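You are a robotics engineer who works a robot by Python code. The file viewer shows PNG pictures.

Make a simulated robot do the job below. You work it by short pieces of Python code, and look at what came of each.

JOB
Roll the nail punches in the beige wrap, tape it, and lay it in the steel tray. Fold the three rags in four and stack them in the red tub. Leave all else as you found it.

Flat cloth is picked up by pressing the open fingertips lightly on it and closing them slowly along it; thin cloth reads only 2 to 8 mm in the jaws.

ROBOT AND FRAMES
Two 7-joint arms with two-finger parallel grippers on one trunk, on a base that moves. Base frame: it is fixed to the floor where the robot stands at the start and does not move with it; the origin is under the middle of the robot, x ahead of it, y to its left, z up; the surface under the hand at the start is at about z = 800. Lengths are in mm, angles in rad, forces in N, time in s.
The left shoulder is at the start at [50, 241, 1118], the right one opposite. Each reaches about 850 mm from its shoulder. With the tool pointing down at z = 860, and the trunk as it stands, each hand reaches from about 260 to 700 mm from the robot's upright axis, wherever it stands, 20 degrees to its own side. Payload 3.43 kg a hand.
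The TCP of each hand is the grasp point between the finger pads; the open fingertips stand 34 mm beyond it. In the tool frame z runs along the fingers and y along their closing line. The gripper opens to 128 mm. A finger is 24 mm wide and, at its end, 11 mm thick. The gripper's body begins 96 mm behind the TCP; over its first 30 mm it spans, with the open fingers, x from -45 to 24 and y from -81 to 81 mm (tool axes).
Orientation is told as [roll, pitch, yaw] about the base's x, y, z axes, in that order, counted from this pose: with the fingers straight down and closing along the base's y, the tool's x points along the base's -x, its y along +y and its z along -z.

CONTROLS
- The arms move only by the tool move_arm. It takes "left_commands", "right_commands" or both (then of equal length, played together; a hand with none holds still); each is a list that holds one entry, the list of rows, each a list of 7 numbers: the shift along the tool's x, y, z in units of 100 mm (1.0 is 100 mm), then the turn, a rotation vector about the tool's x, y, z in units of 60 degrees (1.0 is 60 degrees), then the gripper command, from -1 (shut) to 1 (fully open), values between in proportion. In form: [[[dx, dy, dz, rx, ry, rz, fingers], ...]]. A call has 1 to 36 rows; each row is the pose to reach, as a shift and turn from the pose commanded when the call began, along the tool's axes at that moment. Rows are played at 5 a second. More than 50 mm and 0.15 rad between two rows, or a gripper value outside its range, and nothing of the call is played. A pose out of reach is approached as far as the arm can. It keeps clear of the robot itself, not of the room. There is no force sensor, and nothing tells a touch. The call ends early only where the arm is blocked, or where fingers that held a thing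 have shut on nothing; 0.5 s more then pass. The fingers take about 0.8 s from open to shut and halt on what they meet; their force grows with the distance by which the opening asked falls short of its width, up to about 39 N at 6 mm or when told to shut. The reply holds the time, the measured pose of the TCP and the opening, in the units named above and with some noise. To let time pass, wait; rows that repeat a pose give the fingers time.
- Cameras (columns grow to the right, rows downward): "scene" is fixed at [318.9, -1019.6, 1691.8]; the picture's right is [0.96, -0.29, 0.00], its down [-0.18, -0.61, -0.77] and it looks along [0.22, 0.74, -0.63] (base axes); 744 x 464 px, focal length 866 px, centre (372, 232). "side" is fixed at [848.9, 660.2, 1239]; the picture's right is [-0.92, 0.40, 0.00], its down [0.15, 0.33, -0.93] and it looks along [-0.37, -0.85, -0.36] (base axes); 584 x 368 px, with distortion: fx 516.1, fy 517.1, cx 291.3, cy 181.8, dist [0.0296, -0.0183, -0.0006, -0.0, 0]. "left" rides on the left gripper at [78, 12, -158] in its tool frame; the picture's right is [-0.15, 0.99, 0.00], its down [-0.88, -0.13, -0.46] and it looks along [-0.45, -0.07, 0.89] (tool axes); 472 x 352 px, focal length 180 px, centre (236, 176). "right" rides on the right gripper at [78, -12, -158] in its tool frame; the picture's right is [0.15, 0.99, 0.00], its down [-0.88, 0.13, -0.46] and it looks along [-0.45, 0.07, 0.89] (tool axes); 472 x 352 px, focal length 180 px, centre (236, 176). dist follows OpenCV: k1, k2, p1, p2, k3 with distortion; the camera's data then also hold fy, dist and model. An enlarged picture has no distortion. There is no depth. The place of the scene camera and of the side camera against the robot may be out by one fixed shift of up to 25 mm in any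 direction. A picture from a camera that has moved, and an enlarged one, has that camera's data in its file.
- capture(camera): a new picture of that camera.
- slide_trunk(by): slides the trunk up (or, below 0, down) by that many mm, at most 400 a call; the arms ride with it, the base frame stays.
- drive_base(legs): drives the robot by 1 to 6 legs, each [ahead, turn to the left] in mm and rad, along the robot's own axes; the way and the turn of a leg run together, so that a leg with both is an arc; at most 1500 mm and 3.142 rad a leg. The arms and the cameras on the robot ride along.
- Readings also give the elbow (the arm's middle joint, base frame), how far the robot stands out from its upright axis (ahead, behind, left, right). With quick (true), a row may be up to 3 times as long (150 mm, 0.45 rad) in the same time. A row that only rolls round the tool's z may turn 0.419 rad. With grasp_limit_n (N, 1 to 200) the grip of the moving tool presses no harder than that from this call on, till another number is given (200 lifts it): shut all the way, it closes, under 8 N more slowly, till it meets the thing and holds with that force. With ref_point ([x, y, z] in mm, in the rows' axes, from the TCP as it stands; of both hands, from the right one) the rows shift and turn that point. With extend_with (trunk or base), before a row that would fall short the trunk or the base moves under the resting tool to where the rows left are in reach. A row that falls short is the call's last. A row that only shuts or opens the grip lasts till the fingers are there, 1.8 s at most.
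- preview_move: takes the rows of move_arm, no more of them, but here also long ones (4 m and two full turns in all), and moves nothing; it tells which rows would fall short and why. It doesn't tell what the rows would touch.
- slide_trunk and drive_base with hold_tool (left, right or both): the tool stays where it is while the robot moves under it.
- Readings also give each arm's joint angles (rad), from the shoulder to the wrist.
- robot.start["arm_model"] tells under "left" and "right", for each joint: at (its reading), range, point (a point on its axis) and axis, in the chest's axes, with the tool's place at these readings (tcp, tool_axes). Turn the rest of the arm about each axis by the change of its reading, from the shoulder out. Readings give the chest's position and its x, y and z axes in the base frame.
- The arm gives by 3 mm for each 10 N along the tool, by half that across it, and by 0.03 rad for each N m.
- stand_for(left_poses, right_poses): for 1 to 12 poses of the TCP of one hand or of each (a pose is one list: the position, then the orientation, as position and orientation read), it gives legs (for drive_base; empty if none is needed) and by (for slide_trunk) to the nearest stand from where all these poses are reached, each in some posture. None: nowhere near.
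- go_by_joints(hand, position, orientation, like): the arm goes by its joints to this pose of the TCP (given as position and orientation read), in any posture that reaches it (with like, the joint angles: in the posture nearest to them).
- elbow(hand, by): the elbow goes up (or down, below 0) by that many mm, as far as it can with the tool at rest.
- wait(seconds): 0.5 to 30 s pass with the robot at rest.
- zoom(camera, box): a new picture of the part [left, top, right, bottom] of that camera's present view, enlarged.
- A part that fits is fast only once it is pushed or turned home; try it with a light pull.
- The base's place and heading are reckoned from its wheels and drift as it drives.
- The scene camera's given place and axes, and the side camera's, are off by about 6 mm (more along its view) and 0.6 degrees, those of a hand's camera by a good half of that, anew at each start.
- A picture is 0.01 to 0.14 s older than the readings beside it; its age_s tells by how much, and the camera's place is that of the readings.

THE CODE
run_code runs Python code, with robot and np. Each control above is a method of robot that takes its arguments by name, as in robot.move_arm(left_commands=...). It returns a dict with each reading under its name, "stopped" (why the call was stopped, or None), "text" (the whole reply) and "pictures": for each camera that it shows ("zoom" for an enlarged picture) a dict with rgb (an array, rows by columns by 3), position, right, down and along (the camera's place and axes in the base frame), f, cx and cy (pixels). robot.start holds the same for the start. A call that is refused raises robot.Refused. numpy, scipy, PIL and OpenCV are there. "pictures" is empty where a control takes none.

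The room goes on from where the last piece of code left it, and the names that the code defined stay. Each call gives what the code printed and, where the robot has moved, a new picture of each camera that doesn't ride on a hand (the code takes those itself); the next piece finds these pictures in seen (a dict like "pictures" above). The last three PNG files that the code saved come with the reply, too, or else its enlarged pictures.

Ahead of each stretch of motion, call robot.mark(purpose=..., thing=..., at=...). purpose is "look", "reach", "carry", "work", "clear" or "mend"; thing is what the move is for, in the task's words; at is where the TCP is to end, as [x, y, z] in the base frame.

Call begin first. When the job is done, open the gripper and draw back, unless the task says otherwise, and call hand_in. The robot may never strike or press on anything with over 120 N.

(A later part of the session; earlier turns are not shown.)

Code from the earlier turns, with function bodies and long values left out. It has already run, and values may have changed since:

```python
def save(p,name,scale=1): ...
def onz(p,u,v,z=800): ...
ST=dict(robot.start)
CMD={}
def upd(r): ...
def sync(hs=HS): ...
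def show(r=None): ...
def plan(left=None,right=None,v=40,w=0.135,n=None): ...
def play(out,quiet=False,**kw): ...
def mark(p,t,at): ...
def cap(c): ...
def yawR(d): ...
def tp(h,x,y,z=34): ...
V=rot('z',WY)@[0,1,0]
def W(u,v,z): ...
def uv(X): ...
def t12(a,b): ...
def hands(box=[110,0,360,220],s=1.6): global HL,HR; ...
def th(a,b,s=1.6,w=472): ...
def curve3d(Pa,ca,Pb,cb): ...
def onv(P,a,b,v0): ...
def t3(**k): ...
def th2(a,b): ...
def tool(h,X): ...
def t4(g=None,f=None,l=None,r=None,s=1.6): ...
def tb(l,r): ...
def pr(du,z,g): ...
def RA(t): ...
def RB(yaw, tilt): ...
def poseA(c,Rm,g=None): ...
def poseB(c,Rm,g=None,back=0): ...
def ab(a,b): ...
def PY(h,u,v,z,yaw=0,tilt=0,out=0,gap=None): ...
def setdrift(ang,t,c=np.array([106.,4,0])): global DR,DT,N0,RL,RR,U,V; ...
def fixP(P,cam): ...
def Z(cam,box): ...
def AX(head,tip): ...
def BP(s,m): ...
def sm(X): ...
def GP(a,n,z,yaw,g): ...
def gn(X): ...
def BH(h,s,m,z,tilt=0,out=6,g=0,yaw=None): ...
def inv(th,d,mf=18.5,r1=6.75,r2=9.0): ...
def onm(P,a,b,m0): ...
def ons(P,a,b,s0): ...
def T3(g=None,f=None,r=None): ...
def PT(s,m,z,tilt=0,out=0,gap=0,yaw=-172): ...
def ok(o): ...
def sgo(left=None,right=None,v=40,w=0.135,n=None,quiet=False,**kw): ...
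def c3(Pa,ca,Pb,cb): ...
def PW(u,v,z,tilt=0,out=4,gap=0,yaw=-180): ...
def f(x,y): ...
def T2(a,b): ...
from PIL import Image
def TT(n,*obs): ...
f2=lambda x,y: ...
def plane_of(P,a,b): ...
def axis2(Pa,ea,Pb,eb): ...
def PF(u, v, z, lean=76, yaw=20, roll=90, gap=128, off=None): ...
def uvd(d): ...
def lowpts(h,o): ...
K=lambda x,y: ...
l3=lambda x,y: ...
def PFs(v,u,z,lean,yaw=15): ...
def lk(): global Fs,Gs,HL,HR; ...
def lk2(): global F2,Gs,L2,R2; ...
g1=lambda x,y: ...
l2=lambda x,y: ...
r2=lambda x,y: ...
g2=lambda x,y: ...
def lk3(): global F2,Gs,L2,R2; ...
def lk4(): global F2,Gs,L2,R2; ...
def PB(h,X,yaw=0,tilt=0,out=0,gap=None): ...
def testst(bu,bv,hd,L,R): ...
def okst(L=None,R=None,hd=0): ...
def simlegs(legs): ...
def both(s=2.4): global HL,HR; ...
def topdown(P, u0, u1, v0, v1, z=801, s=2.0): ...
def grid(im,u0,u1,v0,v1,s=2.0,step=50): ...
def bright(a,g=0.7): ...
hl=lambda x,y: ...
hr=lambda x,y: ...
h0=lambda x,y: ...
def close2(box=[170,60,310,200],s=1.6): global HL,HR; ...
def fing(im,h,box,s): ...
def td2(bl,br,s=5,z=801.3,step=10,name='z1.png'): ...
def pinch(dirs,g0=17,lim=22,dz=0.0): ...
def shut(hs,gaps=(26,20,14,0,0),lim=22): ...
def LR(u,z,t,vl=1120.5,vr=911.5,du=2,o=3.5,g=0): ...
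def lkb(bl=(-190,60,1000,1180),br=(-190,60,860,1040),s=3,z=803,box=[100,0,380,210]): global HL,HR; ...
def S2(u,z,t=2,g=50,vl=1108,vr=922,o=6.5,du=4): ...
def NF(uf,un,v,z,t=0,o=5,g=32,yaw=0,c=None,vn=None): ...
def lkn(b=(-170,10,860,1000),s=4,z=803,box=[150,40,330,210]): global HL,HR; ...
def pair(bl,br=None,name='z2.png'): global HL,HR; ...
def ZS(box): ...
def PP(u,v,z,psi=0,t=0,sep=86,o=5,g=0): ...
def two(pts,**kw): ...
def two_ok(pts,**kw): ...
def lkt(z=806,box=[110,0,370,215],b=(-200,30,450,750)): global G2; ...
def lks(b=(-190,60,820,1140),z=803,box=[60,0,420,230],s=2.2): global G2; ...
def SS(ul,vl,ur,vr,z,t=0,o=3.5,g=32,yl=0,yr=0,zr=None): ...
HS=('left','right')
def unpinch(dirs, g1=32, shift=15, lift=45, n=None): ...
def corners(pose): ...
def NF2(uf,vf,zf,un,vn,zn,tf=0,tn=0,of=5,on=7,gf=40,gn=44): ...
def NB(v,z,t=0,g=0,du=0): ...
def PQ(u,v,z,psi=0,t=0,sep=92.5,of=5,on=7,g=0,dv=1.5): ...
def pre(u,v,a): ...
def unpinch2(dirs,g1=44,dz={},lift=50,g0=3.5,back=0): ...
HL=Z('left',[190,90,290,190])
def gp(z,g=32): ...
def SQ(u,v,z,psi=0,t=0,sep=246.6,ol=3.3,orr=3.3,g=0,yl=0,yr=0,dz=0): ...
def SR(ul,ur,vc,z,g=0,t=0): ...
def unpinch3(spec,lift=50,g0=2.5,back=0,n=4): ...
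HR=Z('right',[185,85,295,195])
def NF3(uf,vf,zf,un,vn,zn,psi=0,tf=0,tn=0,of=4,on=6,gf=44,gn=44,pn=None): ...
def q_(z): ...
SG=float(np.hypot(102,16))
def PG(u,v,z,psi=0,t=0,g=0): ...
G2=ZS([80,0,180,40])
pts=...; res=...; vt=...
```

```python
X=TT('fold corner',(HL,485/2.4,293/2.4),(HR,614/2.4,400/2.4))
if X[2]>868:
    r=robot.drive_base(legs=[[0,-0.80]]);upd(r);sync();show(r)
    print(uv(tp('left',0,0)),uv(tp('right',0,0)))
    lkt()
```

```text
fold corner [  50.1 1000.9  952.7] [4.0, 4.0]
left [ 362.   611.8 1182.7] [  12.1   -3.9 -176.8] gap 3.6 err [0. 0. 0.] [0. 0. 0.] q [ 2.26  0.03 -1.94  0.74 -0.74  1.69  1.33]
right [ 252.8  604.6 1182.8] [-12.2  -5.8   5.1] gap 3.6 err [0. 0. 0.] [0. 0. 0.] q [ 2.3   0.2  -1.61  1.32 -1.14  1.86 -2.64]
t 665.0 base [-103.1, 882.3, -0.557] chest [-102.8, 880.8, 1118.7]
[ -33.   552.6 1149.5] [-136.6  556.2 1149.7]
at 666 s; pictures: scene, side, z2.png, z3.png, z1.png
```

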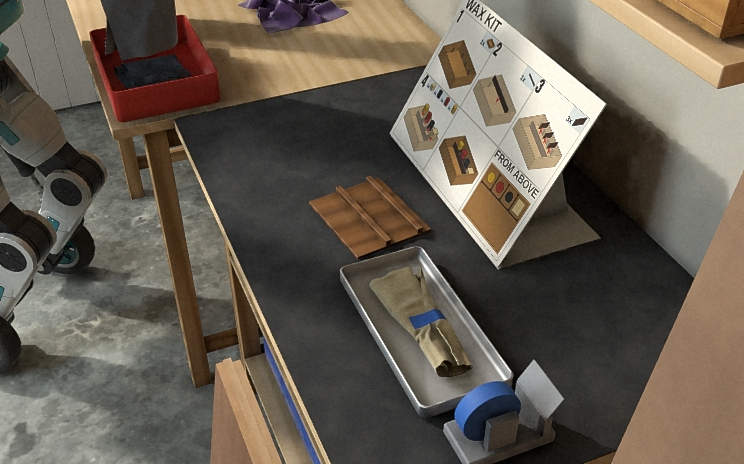

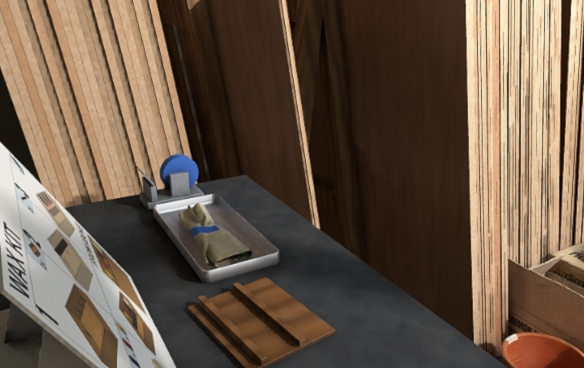

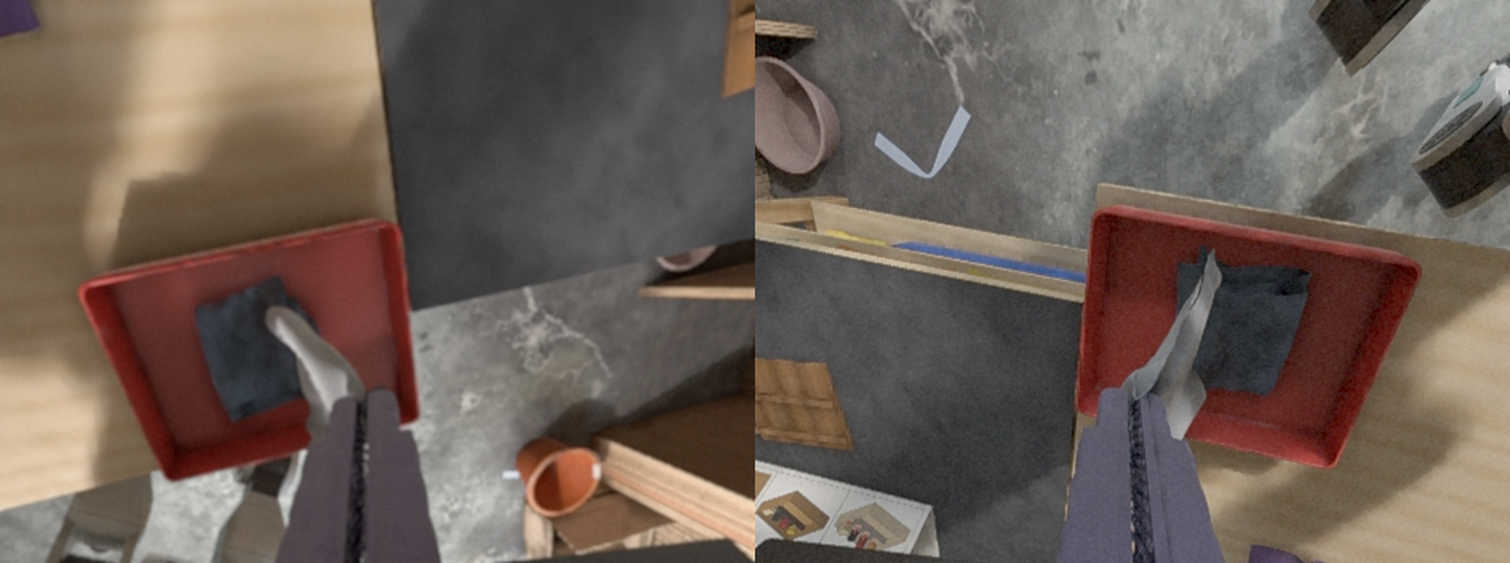

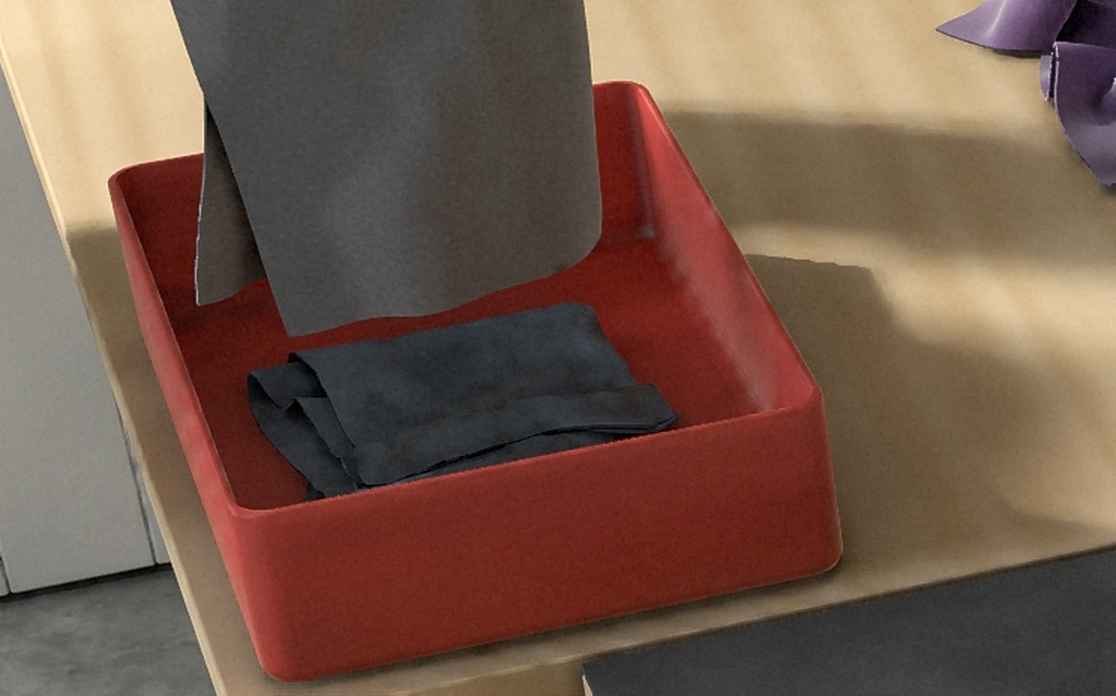

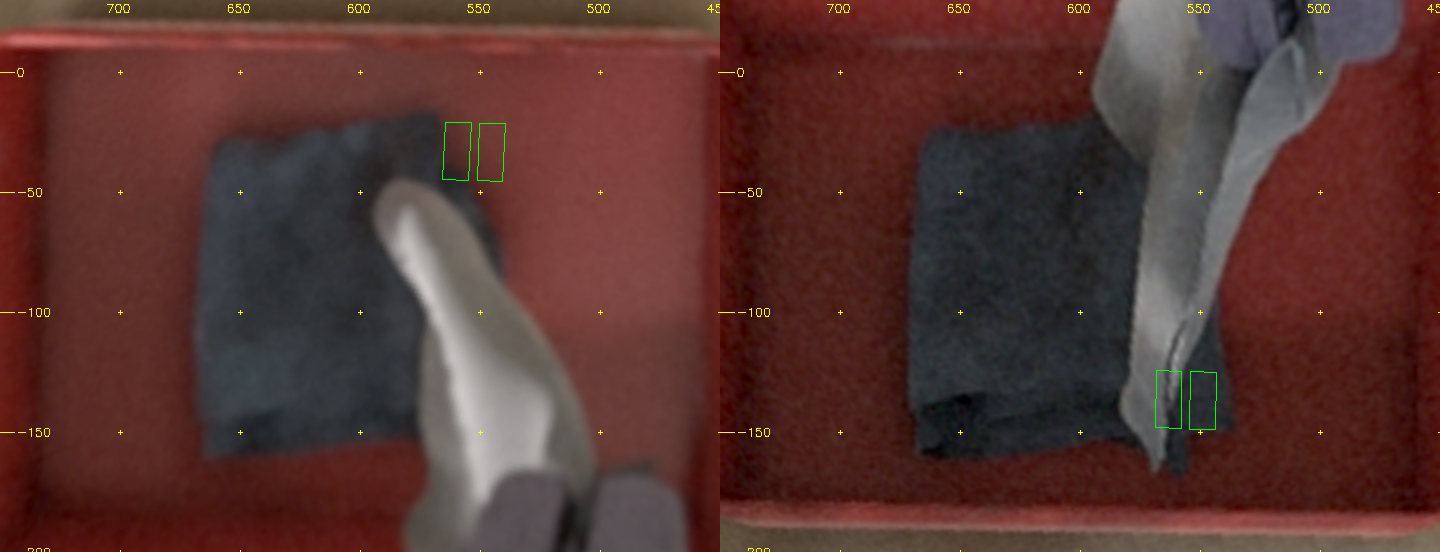

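```python
s=472/755
TT('outer corner',(G2,198/1.5,305/1.5),(HR,(1213-755)*s,249*s))
TT('inner corner',(G2,288/1.5,336/1.5),(HR,(1200-755)*s,277*s))
TT('fold corner',(G2,597/1.5,245/1.5),(HL,270*s,312*s))
TT('fold corner',(G2,597/1.5,245/1.5),(HR,(1187-755)*s,430*s))
for n,(x,y) in dict(fl=(80,288),fr=(396,219),nl=(168,480),nr=(421,420)).items(): print('L',n,uv(onz(HL,x*s,y*s,863.5)))
for n,(x,y) in dict(nr=(1098-755,206),nl=(1422-755,262),fr=(1076-755,408),fl=(1335-755,468)).items(): print('R',n,uv(onz(HR,x*s,y*s,863.5)))
```

```text
outer corner [-176.3  571.1  887.3] [0.5, 0.5]
inner corner [-149.1  564.   872.4] [1.2, 1.2]
fold corner [-32.5 585.1 875.7] [2.8, 2.8]
fold corner [-17.3 580.8 884.5] [15.1, 15.1]
L fl [ 17.4 737.4 863.5]
L fr [ 17.2 451.7 863.5]
L nl [-184.   740.4  863.5]
L nr [-192.2  452.9  863.5]
R nr [-194.1  460.8  863.5]
R nl [-189.   743.   863.5]
R fr [ 12.2 453.2 863.5]
R fl [ 18.8 744.5 863.5]
at 666 s; pictures: none, as the robot has not moved
```

```python
uc=-73
pts=[PG(uc,500,1118,0.5,22),PG(uc,481,1084,0.5,25),PG(uc,520,1072,0.5,23),PG(uc,558,1064,0.5,19),PG(uc,588,1039,0.5,15),PG(uc,652,978,0.5,9),PG(uc,698,926,0.5,4)]
vv=[24,16,16,18,20,24,22]
res=two_ok(pts,v=vv);print(res)
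if res[1][0]:
    mark('work','grey rag',pts[-1][1][0])
    two(pts,v=vv)
    lkt(z=811)
```

```text
(21, (True, 'every row is in reach'))
left [359.3 754.1 959.5] [   4.2   -3.9 -174. ] gap 3.6 err [ 0.   0.7 -0.3] [-0.2 -0.1  0.1] q [ 2.22  0.52 -2.19  1.73 -0.97  1.19  1.58]
right [250.9 741.6 959.9] [-4.  -6.2  6.7] gap 3.2 err [0.2 0.  0.2] [ 0.  -0.2  0.1] q [ 1.98  0.04 -1.71  1.71 -1.31  1.4  -2.18]
t 670.8 base [-103.1, 882.4, -0.557] chest [-102.8, 880.9, 1117.8]
at 671 s; pictures: scene, side, z2.png, z3.png, z1.png
```

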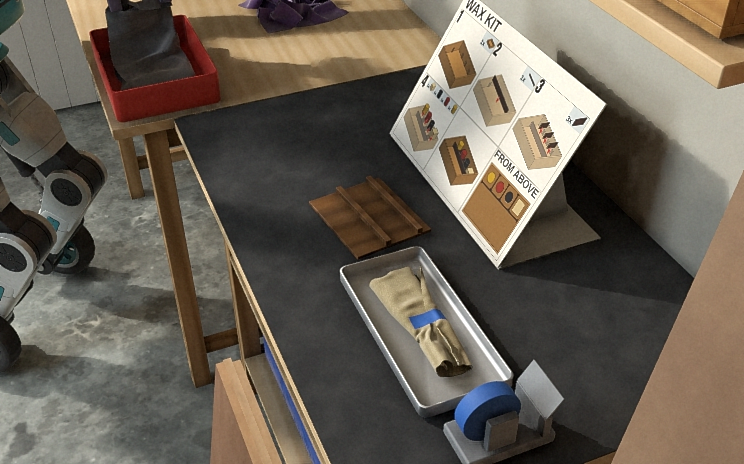

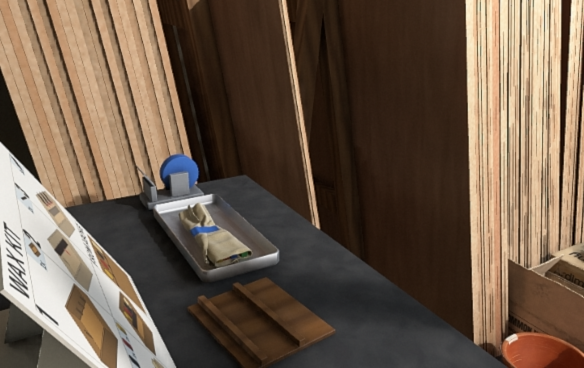

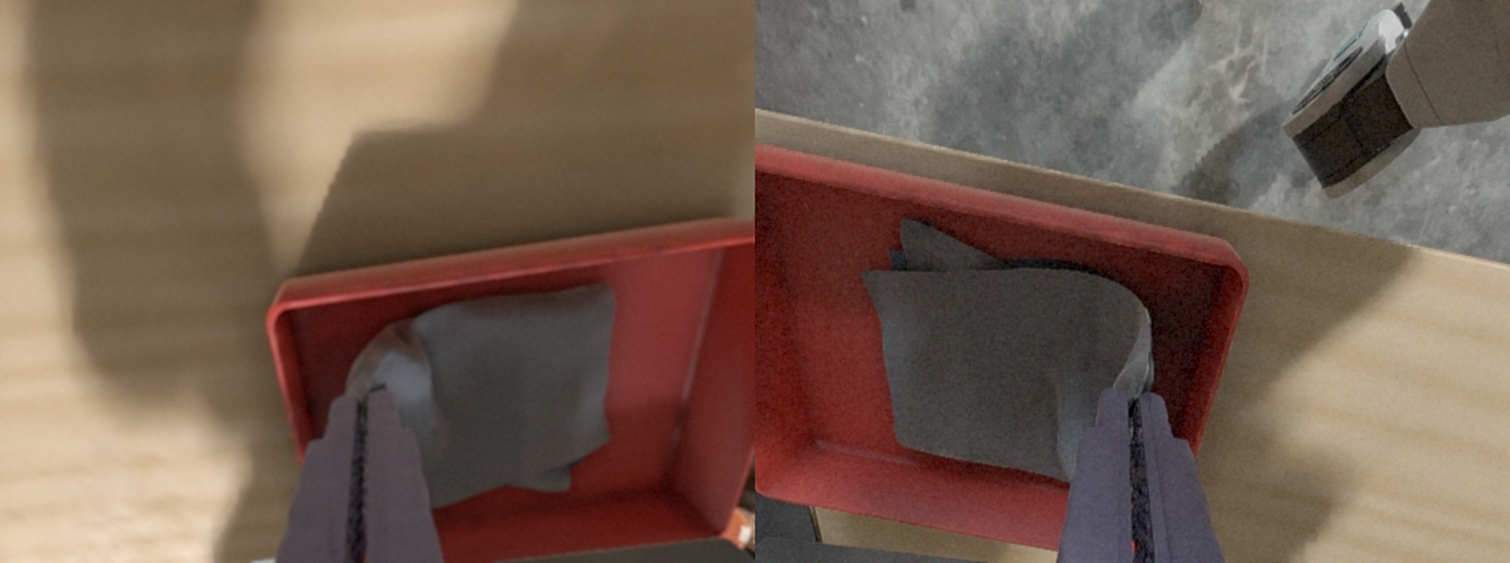

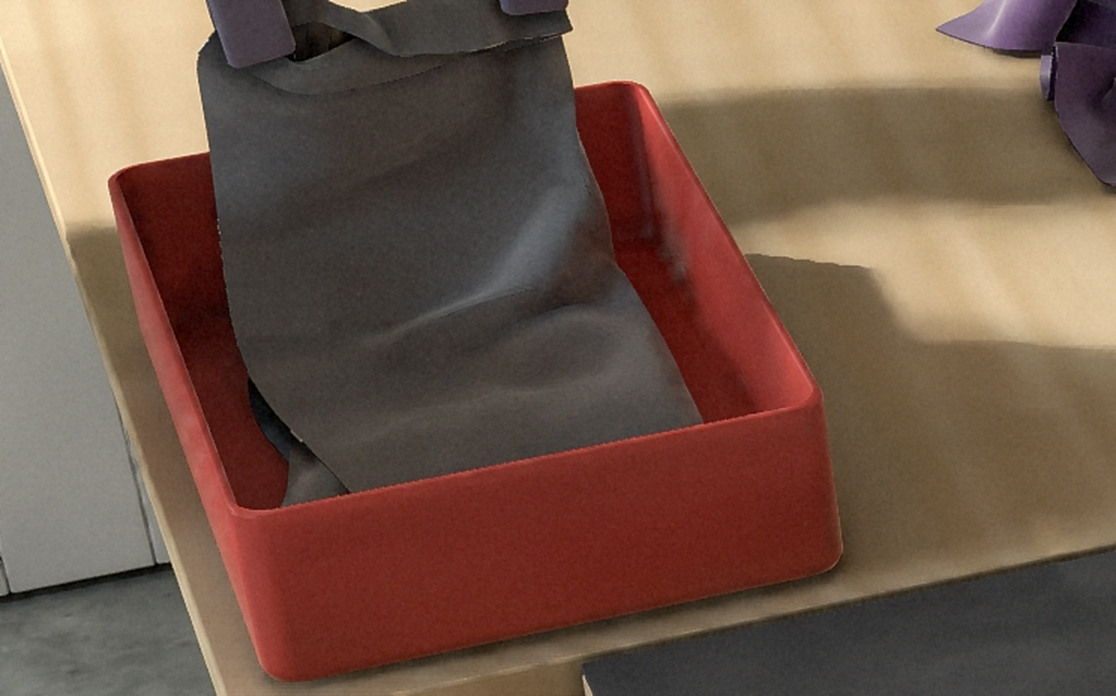

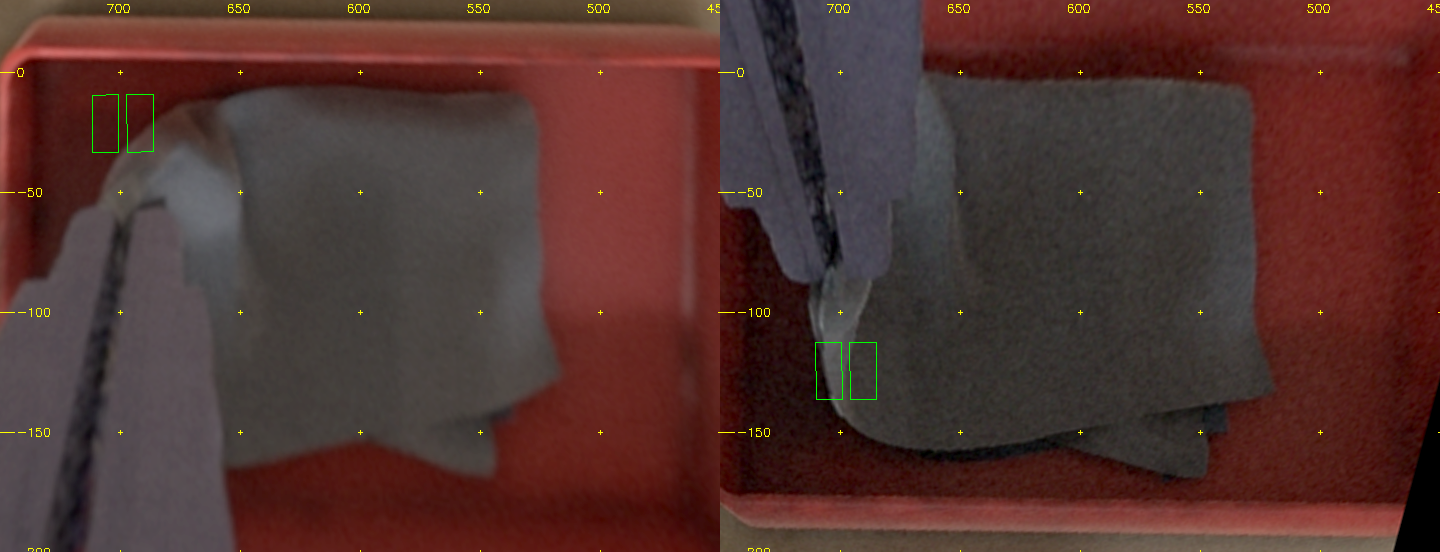

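```python
x0=526
pts=[PG(uc,x0+128,922,0.5,2),PG(uc-1,x0+70,890,0.5,0),PG(uc-2,x0+30,848,0.5,0),PG(uc-2,x0+20,826,0.5,0),PG(uc-2,x0+19,815,0.5,0)]
vv=[20,22,20,12,7]
res=two_ok(pts,v=vv);print(res)
if res[1][0]:
    mark('work','grey rag',pts[-1][1][0])
    two(pts,v=vv)
    lkt(z=813)
```

```text
(14, (True, 'every row is in reach'))
left [373.2 598.9 849.1] [   0.3   -3.8 -173.6] gap 3.6 err [0.4 0.3 0.2] [-0.3 -0.2  0.2] q [ 1.78 -0.02 -2.16  0.95 -0.96  1.24  1.46]
right [264.9 587.1 848.9] [-0.2 -6.2  6.2] gap 3.2 err [0.6 0.3 0.1] [-0.1 -0.2 -0.1] q [ 1.74  0.39 -1.89  1.7  -1.52  1.22 -2.52]
t 674.0 base [-103.1, 882.4, -0.557] chest [-102.7, 880.9, 1117.8]
at 674 s; pictures: scene, side, z2.png, z3.png, z1.png
```

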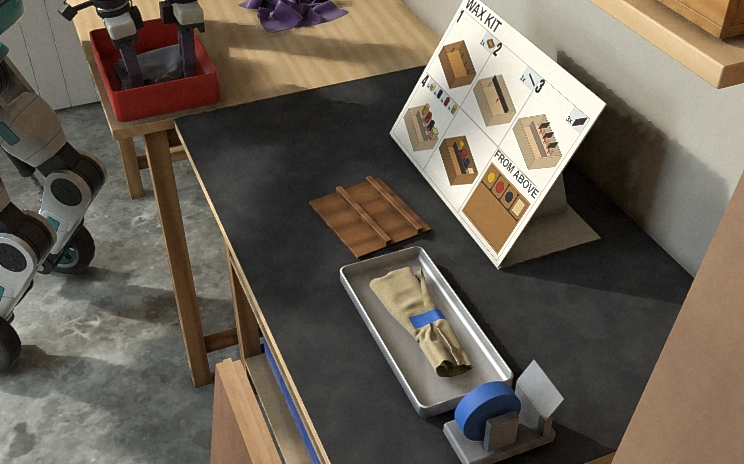

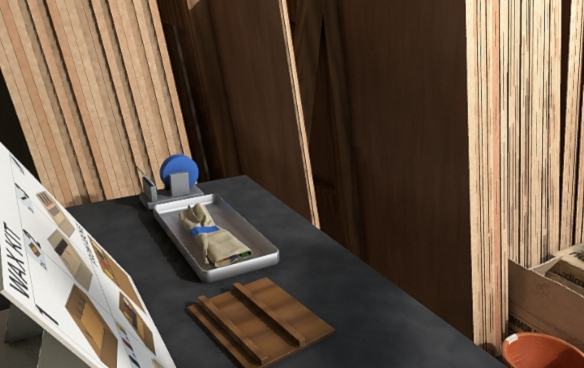

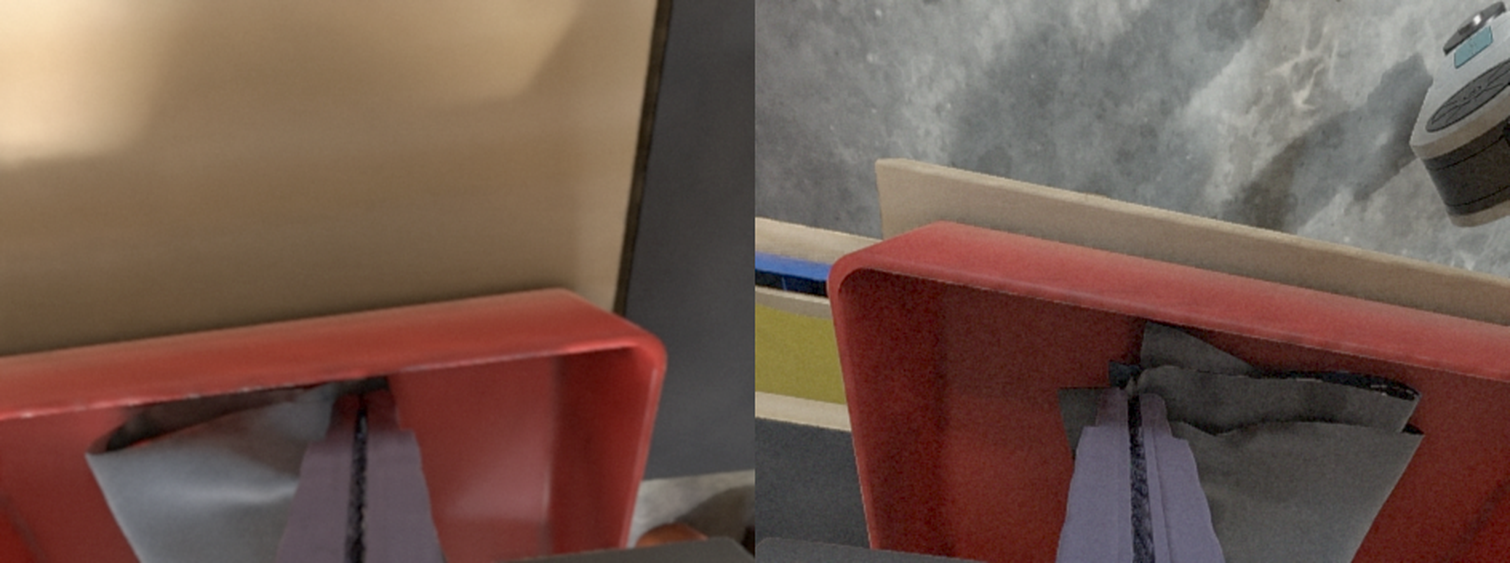

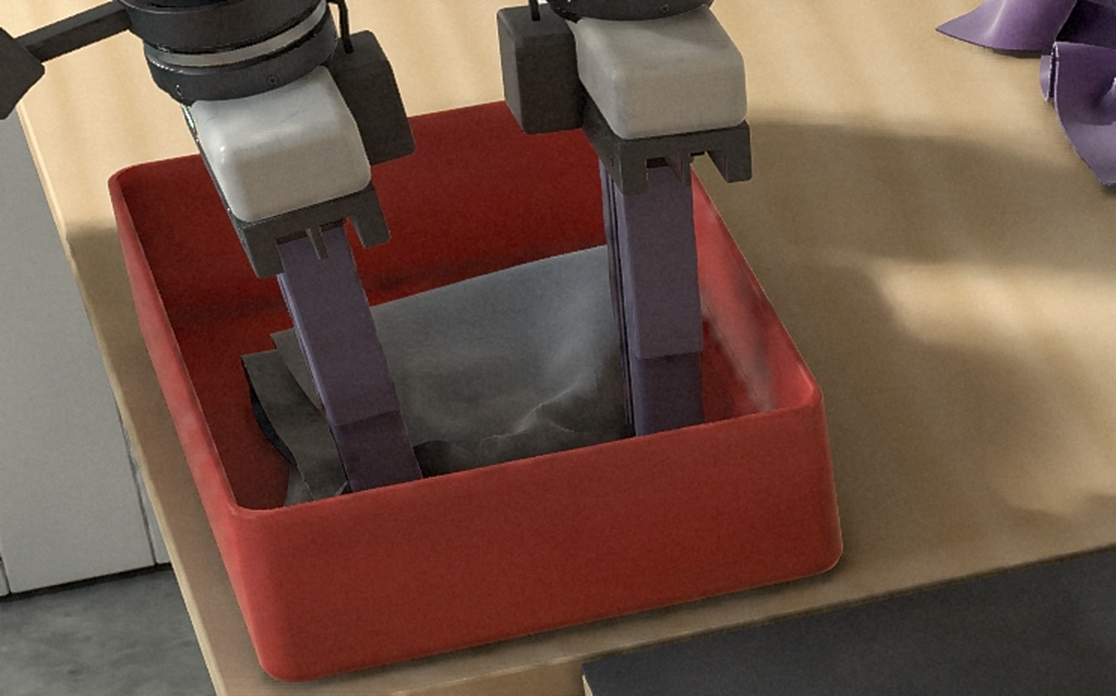

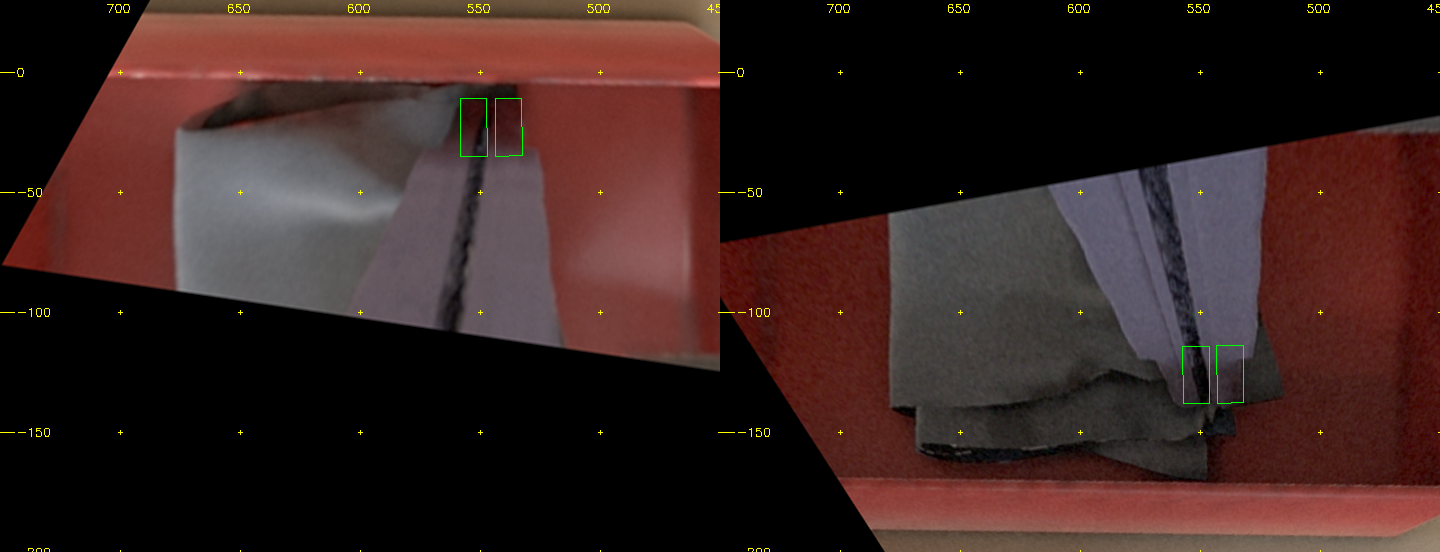

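```python
mark('clear','grey rag',CMD['right'][0]+[0,0,90])
def unpinch4(spec,lift=90,g0=3.5,back=40,n=3):
    wp={}
    for h,(d,g1,dz) in spec.items():
        p,Rm=CMD[h];d=np.array(d,float);e=np.array([0,0,1.]);p=p+e*dz
        gs=list(np.linspace(12,g1,n));sh=[0]+[(g-g0)/2 for g in gs]
        w=[(p,Rm,0)]+[(p+d*s_,Rm,g) for s_,g in zip(sh,gs+[g1])]
        w+=[(p+d*(sh[-1])+e*14,Rm,g1),(p+d*(sh[-1])+e*34,Rm,g1),(p+d*(sh[-1]-back)+e*lift,Rm,g1)]
        wp[h]=w
    o=plan(wp.get('left'),wp.get('right'),v=26);return play(o,grasp_limit_n=200)
unpinch4({'left':(-V,32,-5),'right':(-V,32,-3.5)},lift=95,back=45)
lkt(z=814)
G2=ZS([100,35,200,100]);save(dict(rgb=bright(G2['rgb'],.55)),'z3.png',1.6)
```

```text
left [370.3 629.5 939.4] [   0.3   -4.  -173.5] gap 32.4 err [0.5 0.3 0.5] [-0.3 -0.   0.3] q [ 1.99  0.09 -2.14  1.13 -0.88  1.33  1.48]
right [261.3 617.4 940.8] [-0.2 -5.8  6.2] gap 32.4 err [0.1 0.  0.5] [-0.2  0.2 -0.1] q [ 1.89  0.35 -1.78  1.71 -1.35  1.36 -2.48]
t 681.2 base [-103.1, 882.4, -0.557] chest [-102.7, 880.7, 1118.0]
at 681 s; pictures: scene, side, z2.png, z1.png, z3.png
```

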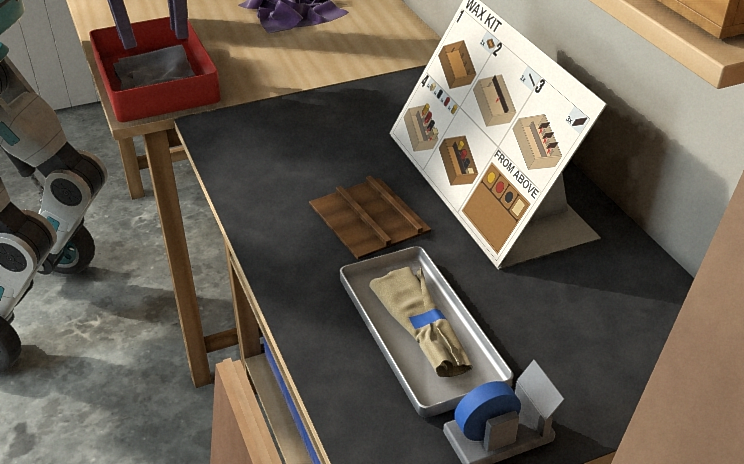

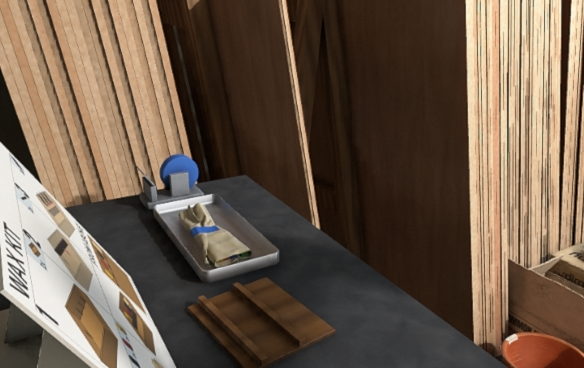

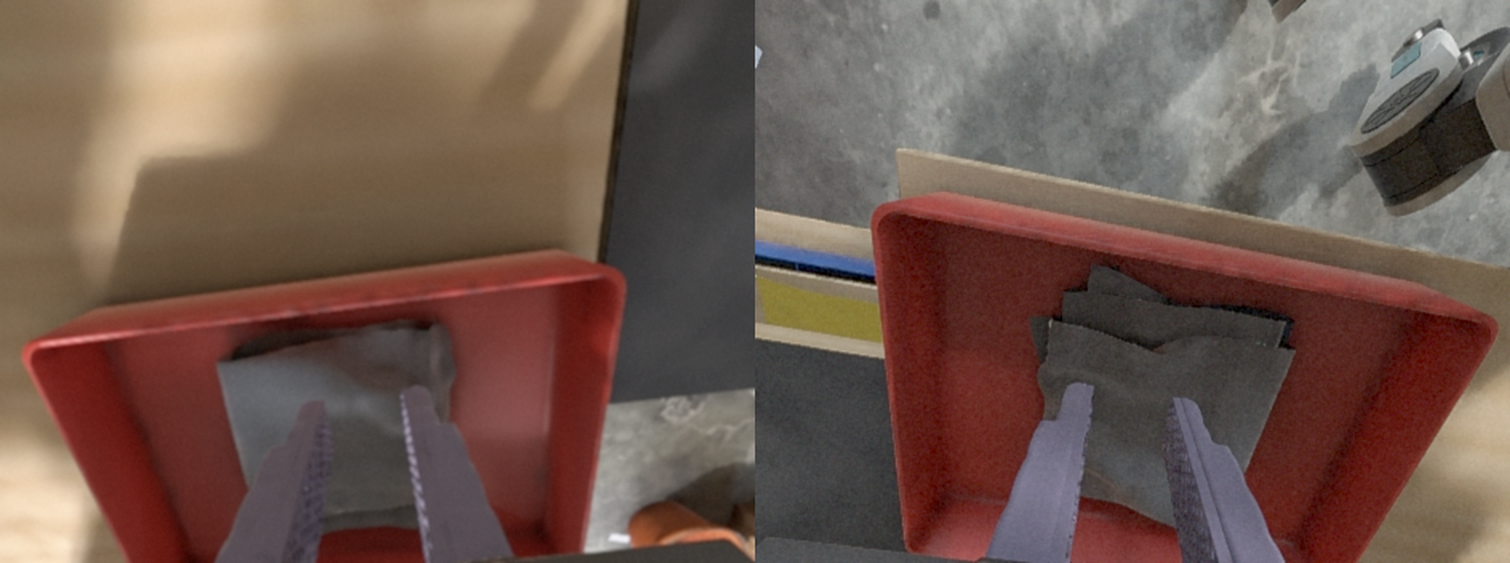

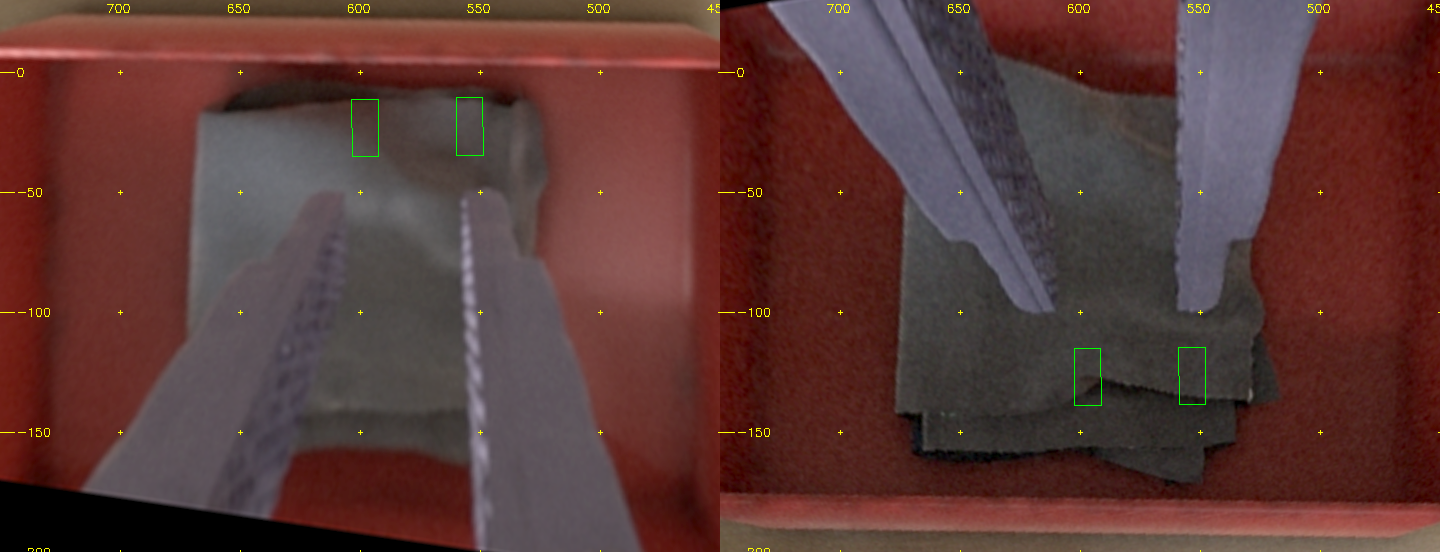

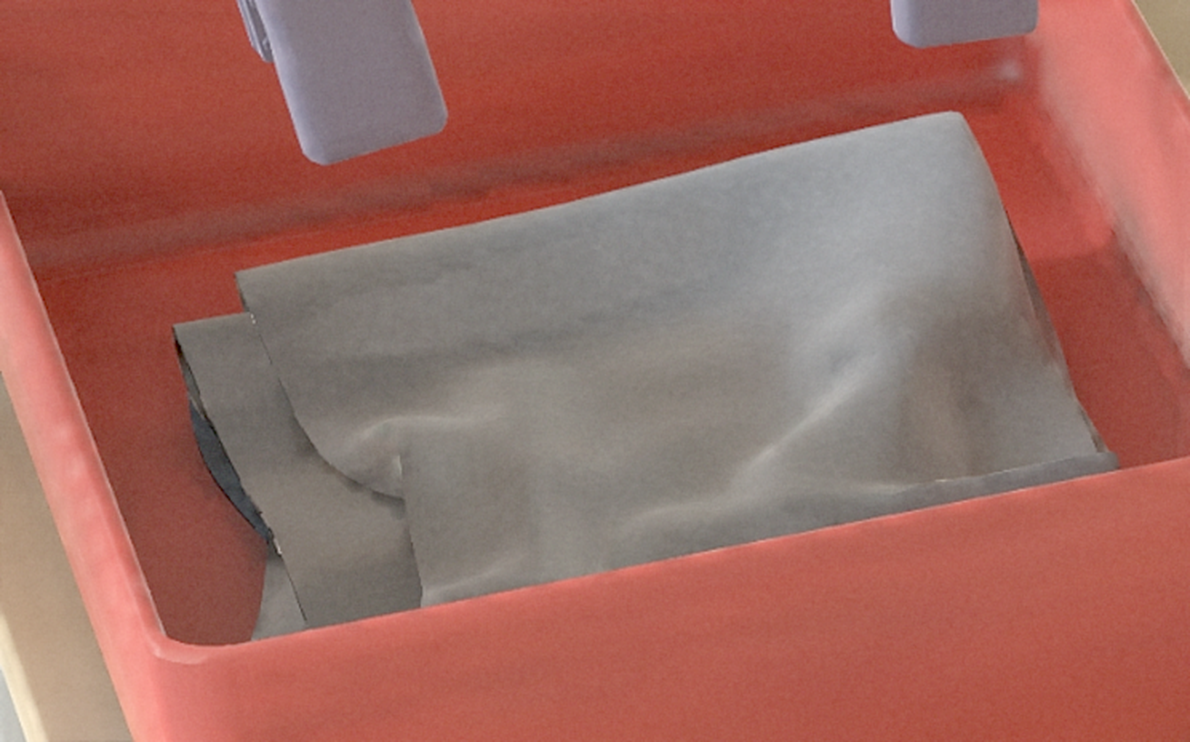

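```python
s=472/755
TT('far fold top',(G2,958/1.6,112/1.6),(HL,218*s,362*s))
TT('near fold top',(G2,237/1.6,272/1.6),(HR,(1295-755)*s,350*s))
TT('near fold inner',(G2,174/1.6,325/1.6),(HR,(1287-755)*s,322*s))
HL=Z('left',[170,105,290,215]);HR=Z('right',[190,90,310,205])
Image.fromarray(np.hstack([bright(HL['rgb'],.7),bright(HR['rgb'],.55)])).resize((1699,634),Image.LANCZOS).save('z2.png')
```

```text
far fold top [ -8.8 657.8 835. ] [1.1, 1.1]
near fold top [-143.3  673.7  821.1] [0.8, 0.8]
near fold inner [-157.4  664.8  817.5] [0.9, 0.9]
at 681 s; pictures: z2.png
```

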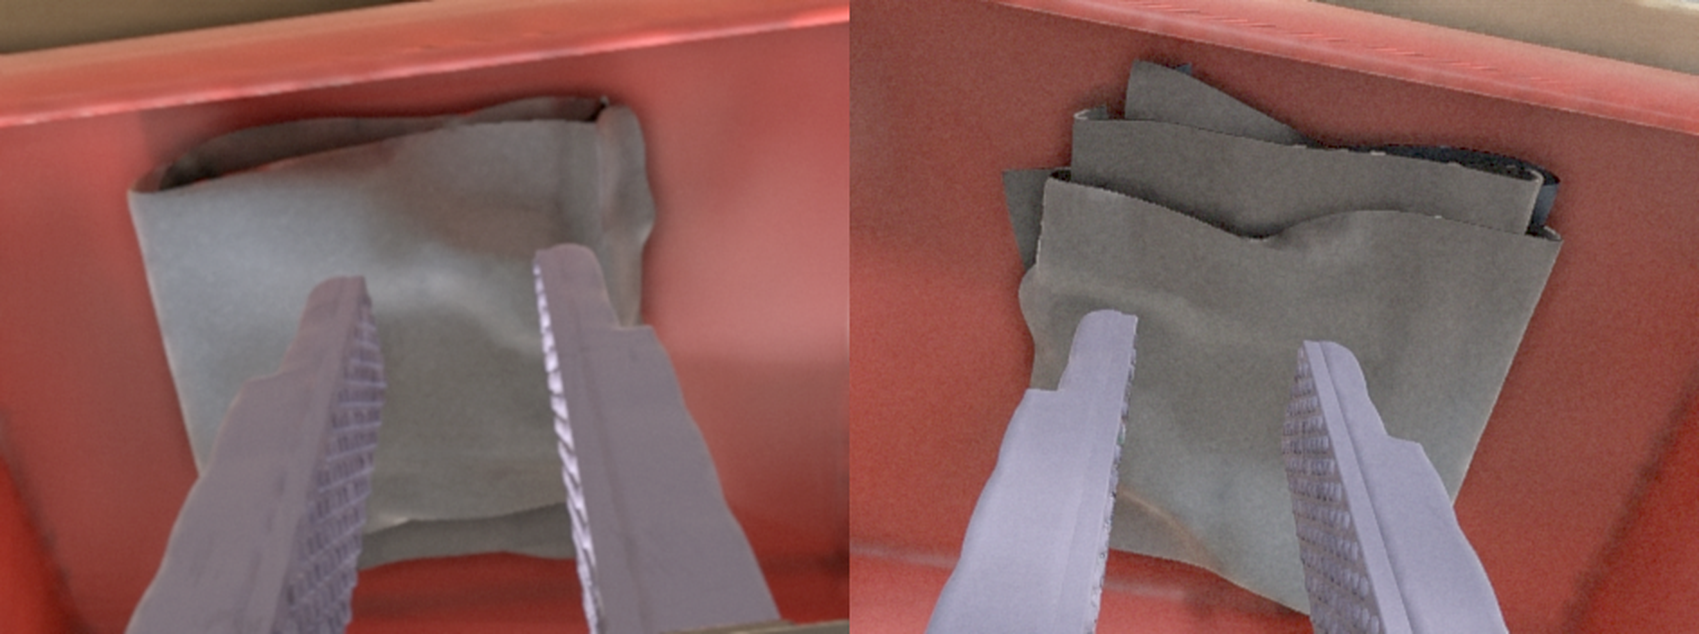

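```python
am=robot.start['arm_model']
for h in HS:
    m=am[h];print(h,type(m),m.keys() if isinstance(m,dict) else len(m))
m=am['left'];print(m)
```

```text
left <class 'dict'> dict_keys(['at', 'range', 'point', 'axis', 'slides', 'tcp', 'tool_axes'])
right <class 'dict'> dict_keys(['at', 'range', 'point', 'axis', 'slides', 'tcp', 'tool_axes'])
{'at': [2.37487, 0.58189, -2.12092, 1.21231, -0.94806, 1.75964, -2.63702], 'range': [[-1.15192, 2.96706], [-0.40143, 2.56563], [-2.56563, 2.56563], [0.03491, 2.51327], [-2.86234, 2.86234], [-2.00713, 2.00713], [-3.00197, 3.00197]], 'point': [[50.0, 176.7, 0.0], [50.0, 241.1, 0.0], [103.9, 292.3, 56.0], [243.7, 397.3, 186.0], [332.2, 367.0, 215.5], [507.7, 270.3, 253.7], [507.7, 270.3, 198.7]], 'axis': [[0.0, -1.0, 0.0], [-0.7202, 0.0, 0.6938], [-0.5796, -0.5496, -0.6017], [0.4146, 0.4368, -0.7983], [-0.8603, 0.4741, -0.1874], [0.4827, 0.8758, -0.0007], [0.0006, 0.0004, 1.0]], 'slides': [False, False, False, False, False, False, False], 'tcp': [507.6, 270.2, 17.7], 'tool_axes': [[-1.0, -0.0008, 0.0006], [-0.0008, 1.0, -0.0004], [-0.0006, -0.0004, -1.0]]}
at 681 s; pictures: none, as the robot has not moved
```

```python
Lp=[PY('left',40,690,925,72,0,-2,32),PY('left',150,810,905,42,0,1,32),PY('left',208,875,868,25,0,3.3,32)]
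Rp=[PY('right',-160,545,925,62,0,-4,32),PY('right',-230,485,935,8,0,0,32),PY('right',-285,435,935,-45,0,3,32)]
o=plan(Lp,Rp,v=42);print(len(o['left']),ok(o))
if ok(o)[0]:
    mark('reach','purple rag',Lp[-1][0])
    play(o)
    HL=cap('left');save(HL,'z2.png',2.4)
    HL=Z('left',[130,20,350,190]);b=(150,300,790,940)
    Image.fromarray(fing(grid(bright(topdown(HL,*b,z=802,s=5),.55),*b,s=5,step=10),'left',b,5)).save('z1.png')
    G3=ZS([230,0,300,35]);save(dict(rgb=bright(G3['rgb'],.6)),'z3.png',1.3)
```

```text
18 (True, 'every row is in reach')
left [567.3 950.8 902.5] [-1.000e-01  3.300e+00  1.205e+02] gap 32.4 err [ 0.5 -0.3  0.6] [ 0.  -0.1 -0.2] q [ 1.96  0.96 -2.12  1.34 -1.29  1.35 -0.19]
right [119.9 460.9 969.1] [-1.000e-01  3.200e+00 -1.295e+02] gap 32.4 err [-0.2 -0.1  0.1] [ 0.2 -0.  -0.2] q [ 2.21  0.94 -2.07  1.98 -1.19  1.42 -0.52]
t 685.3 base [-103.1, 882.3, -0.557] chest [-102.7, 880.9, 1118.8]
at 685 s; pictures: scene, side, z2.png, z1.png, z3.png
```

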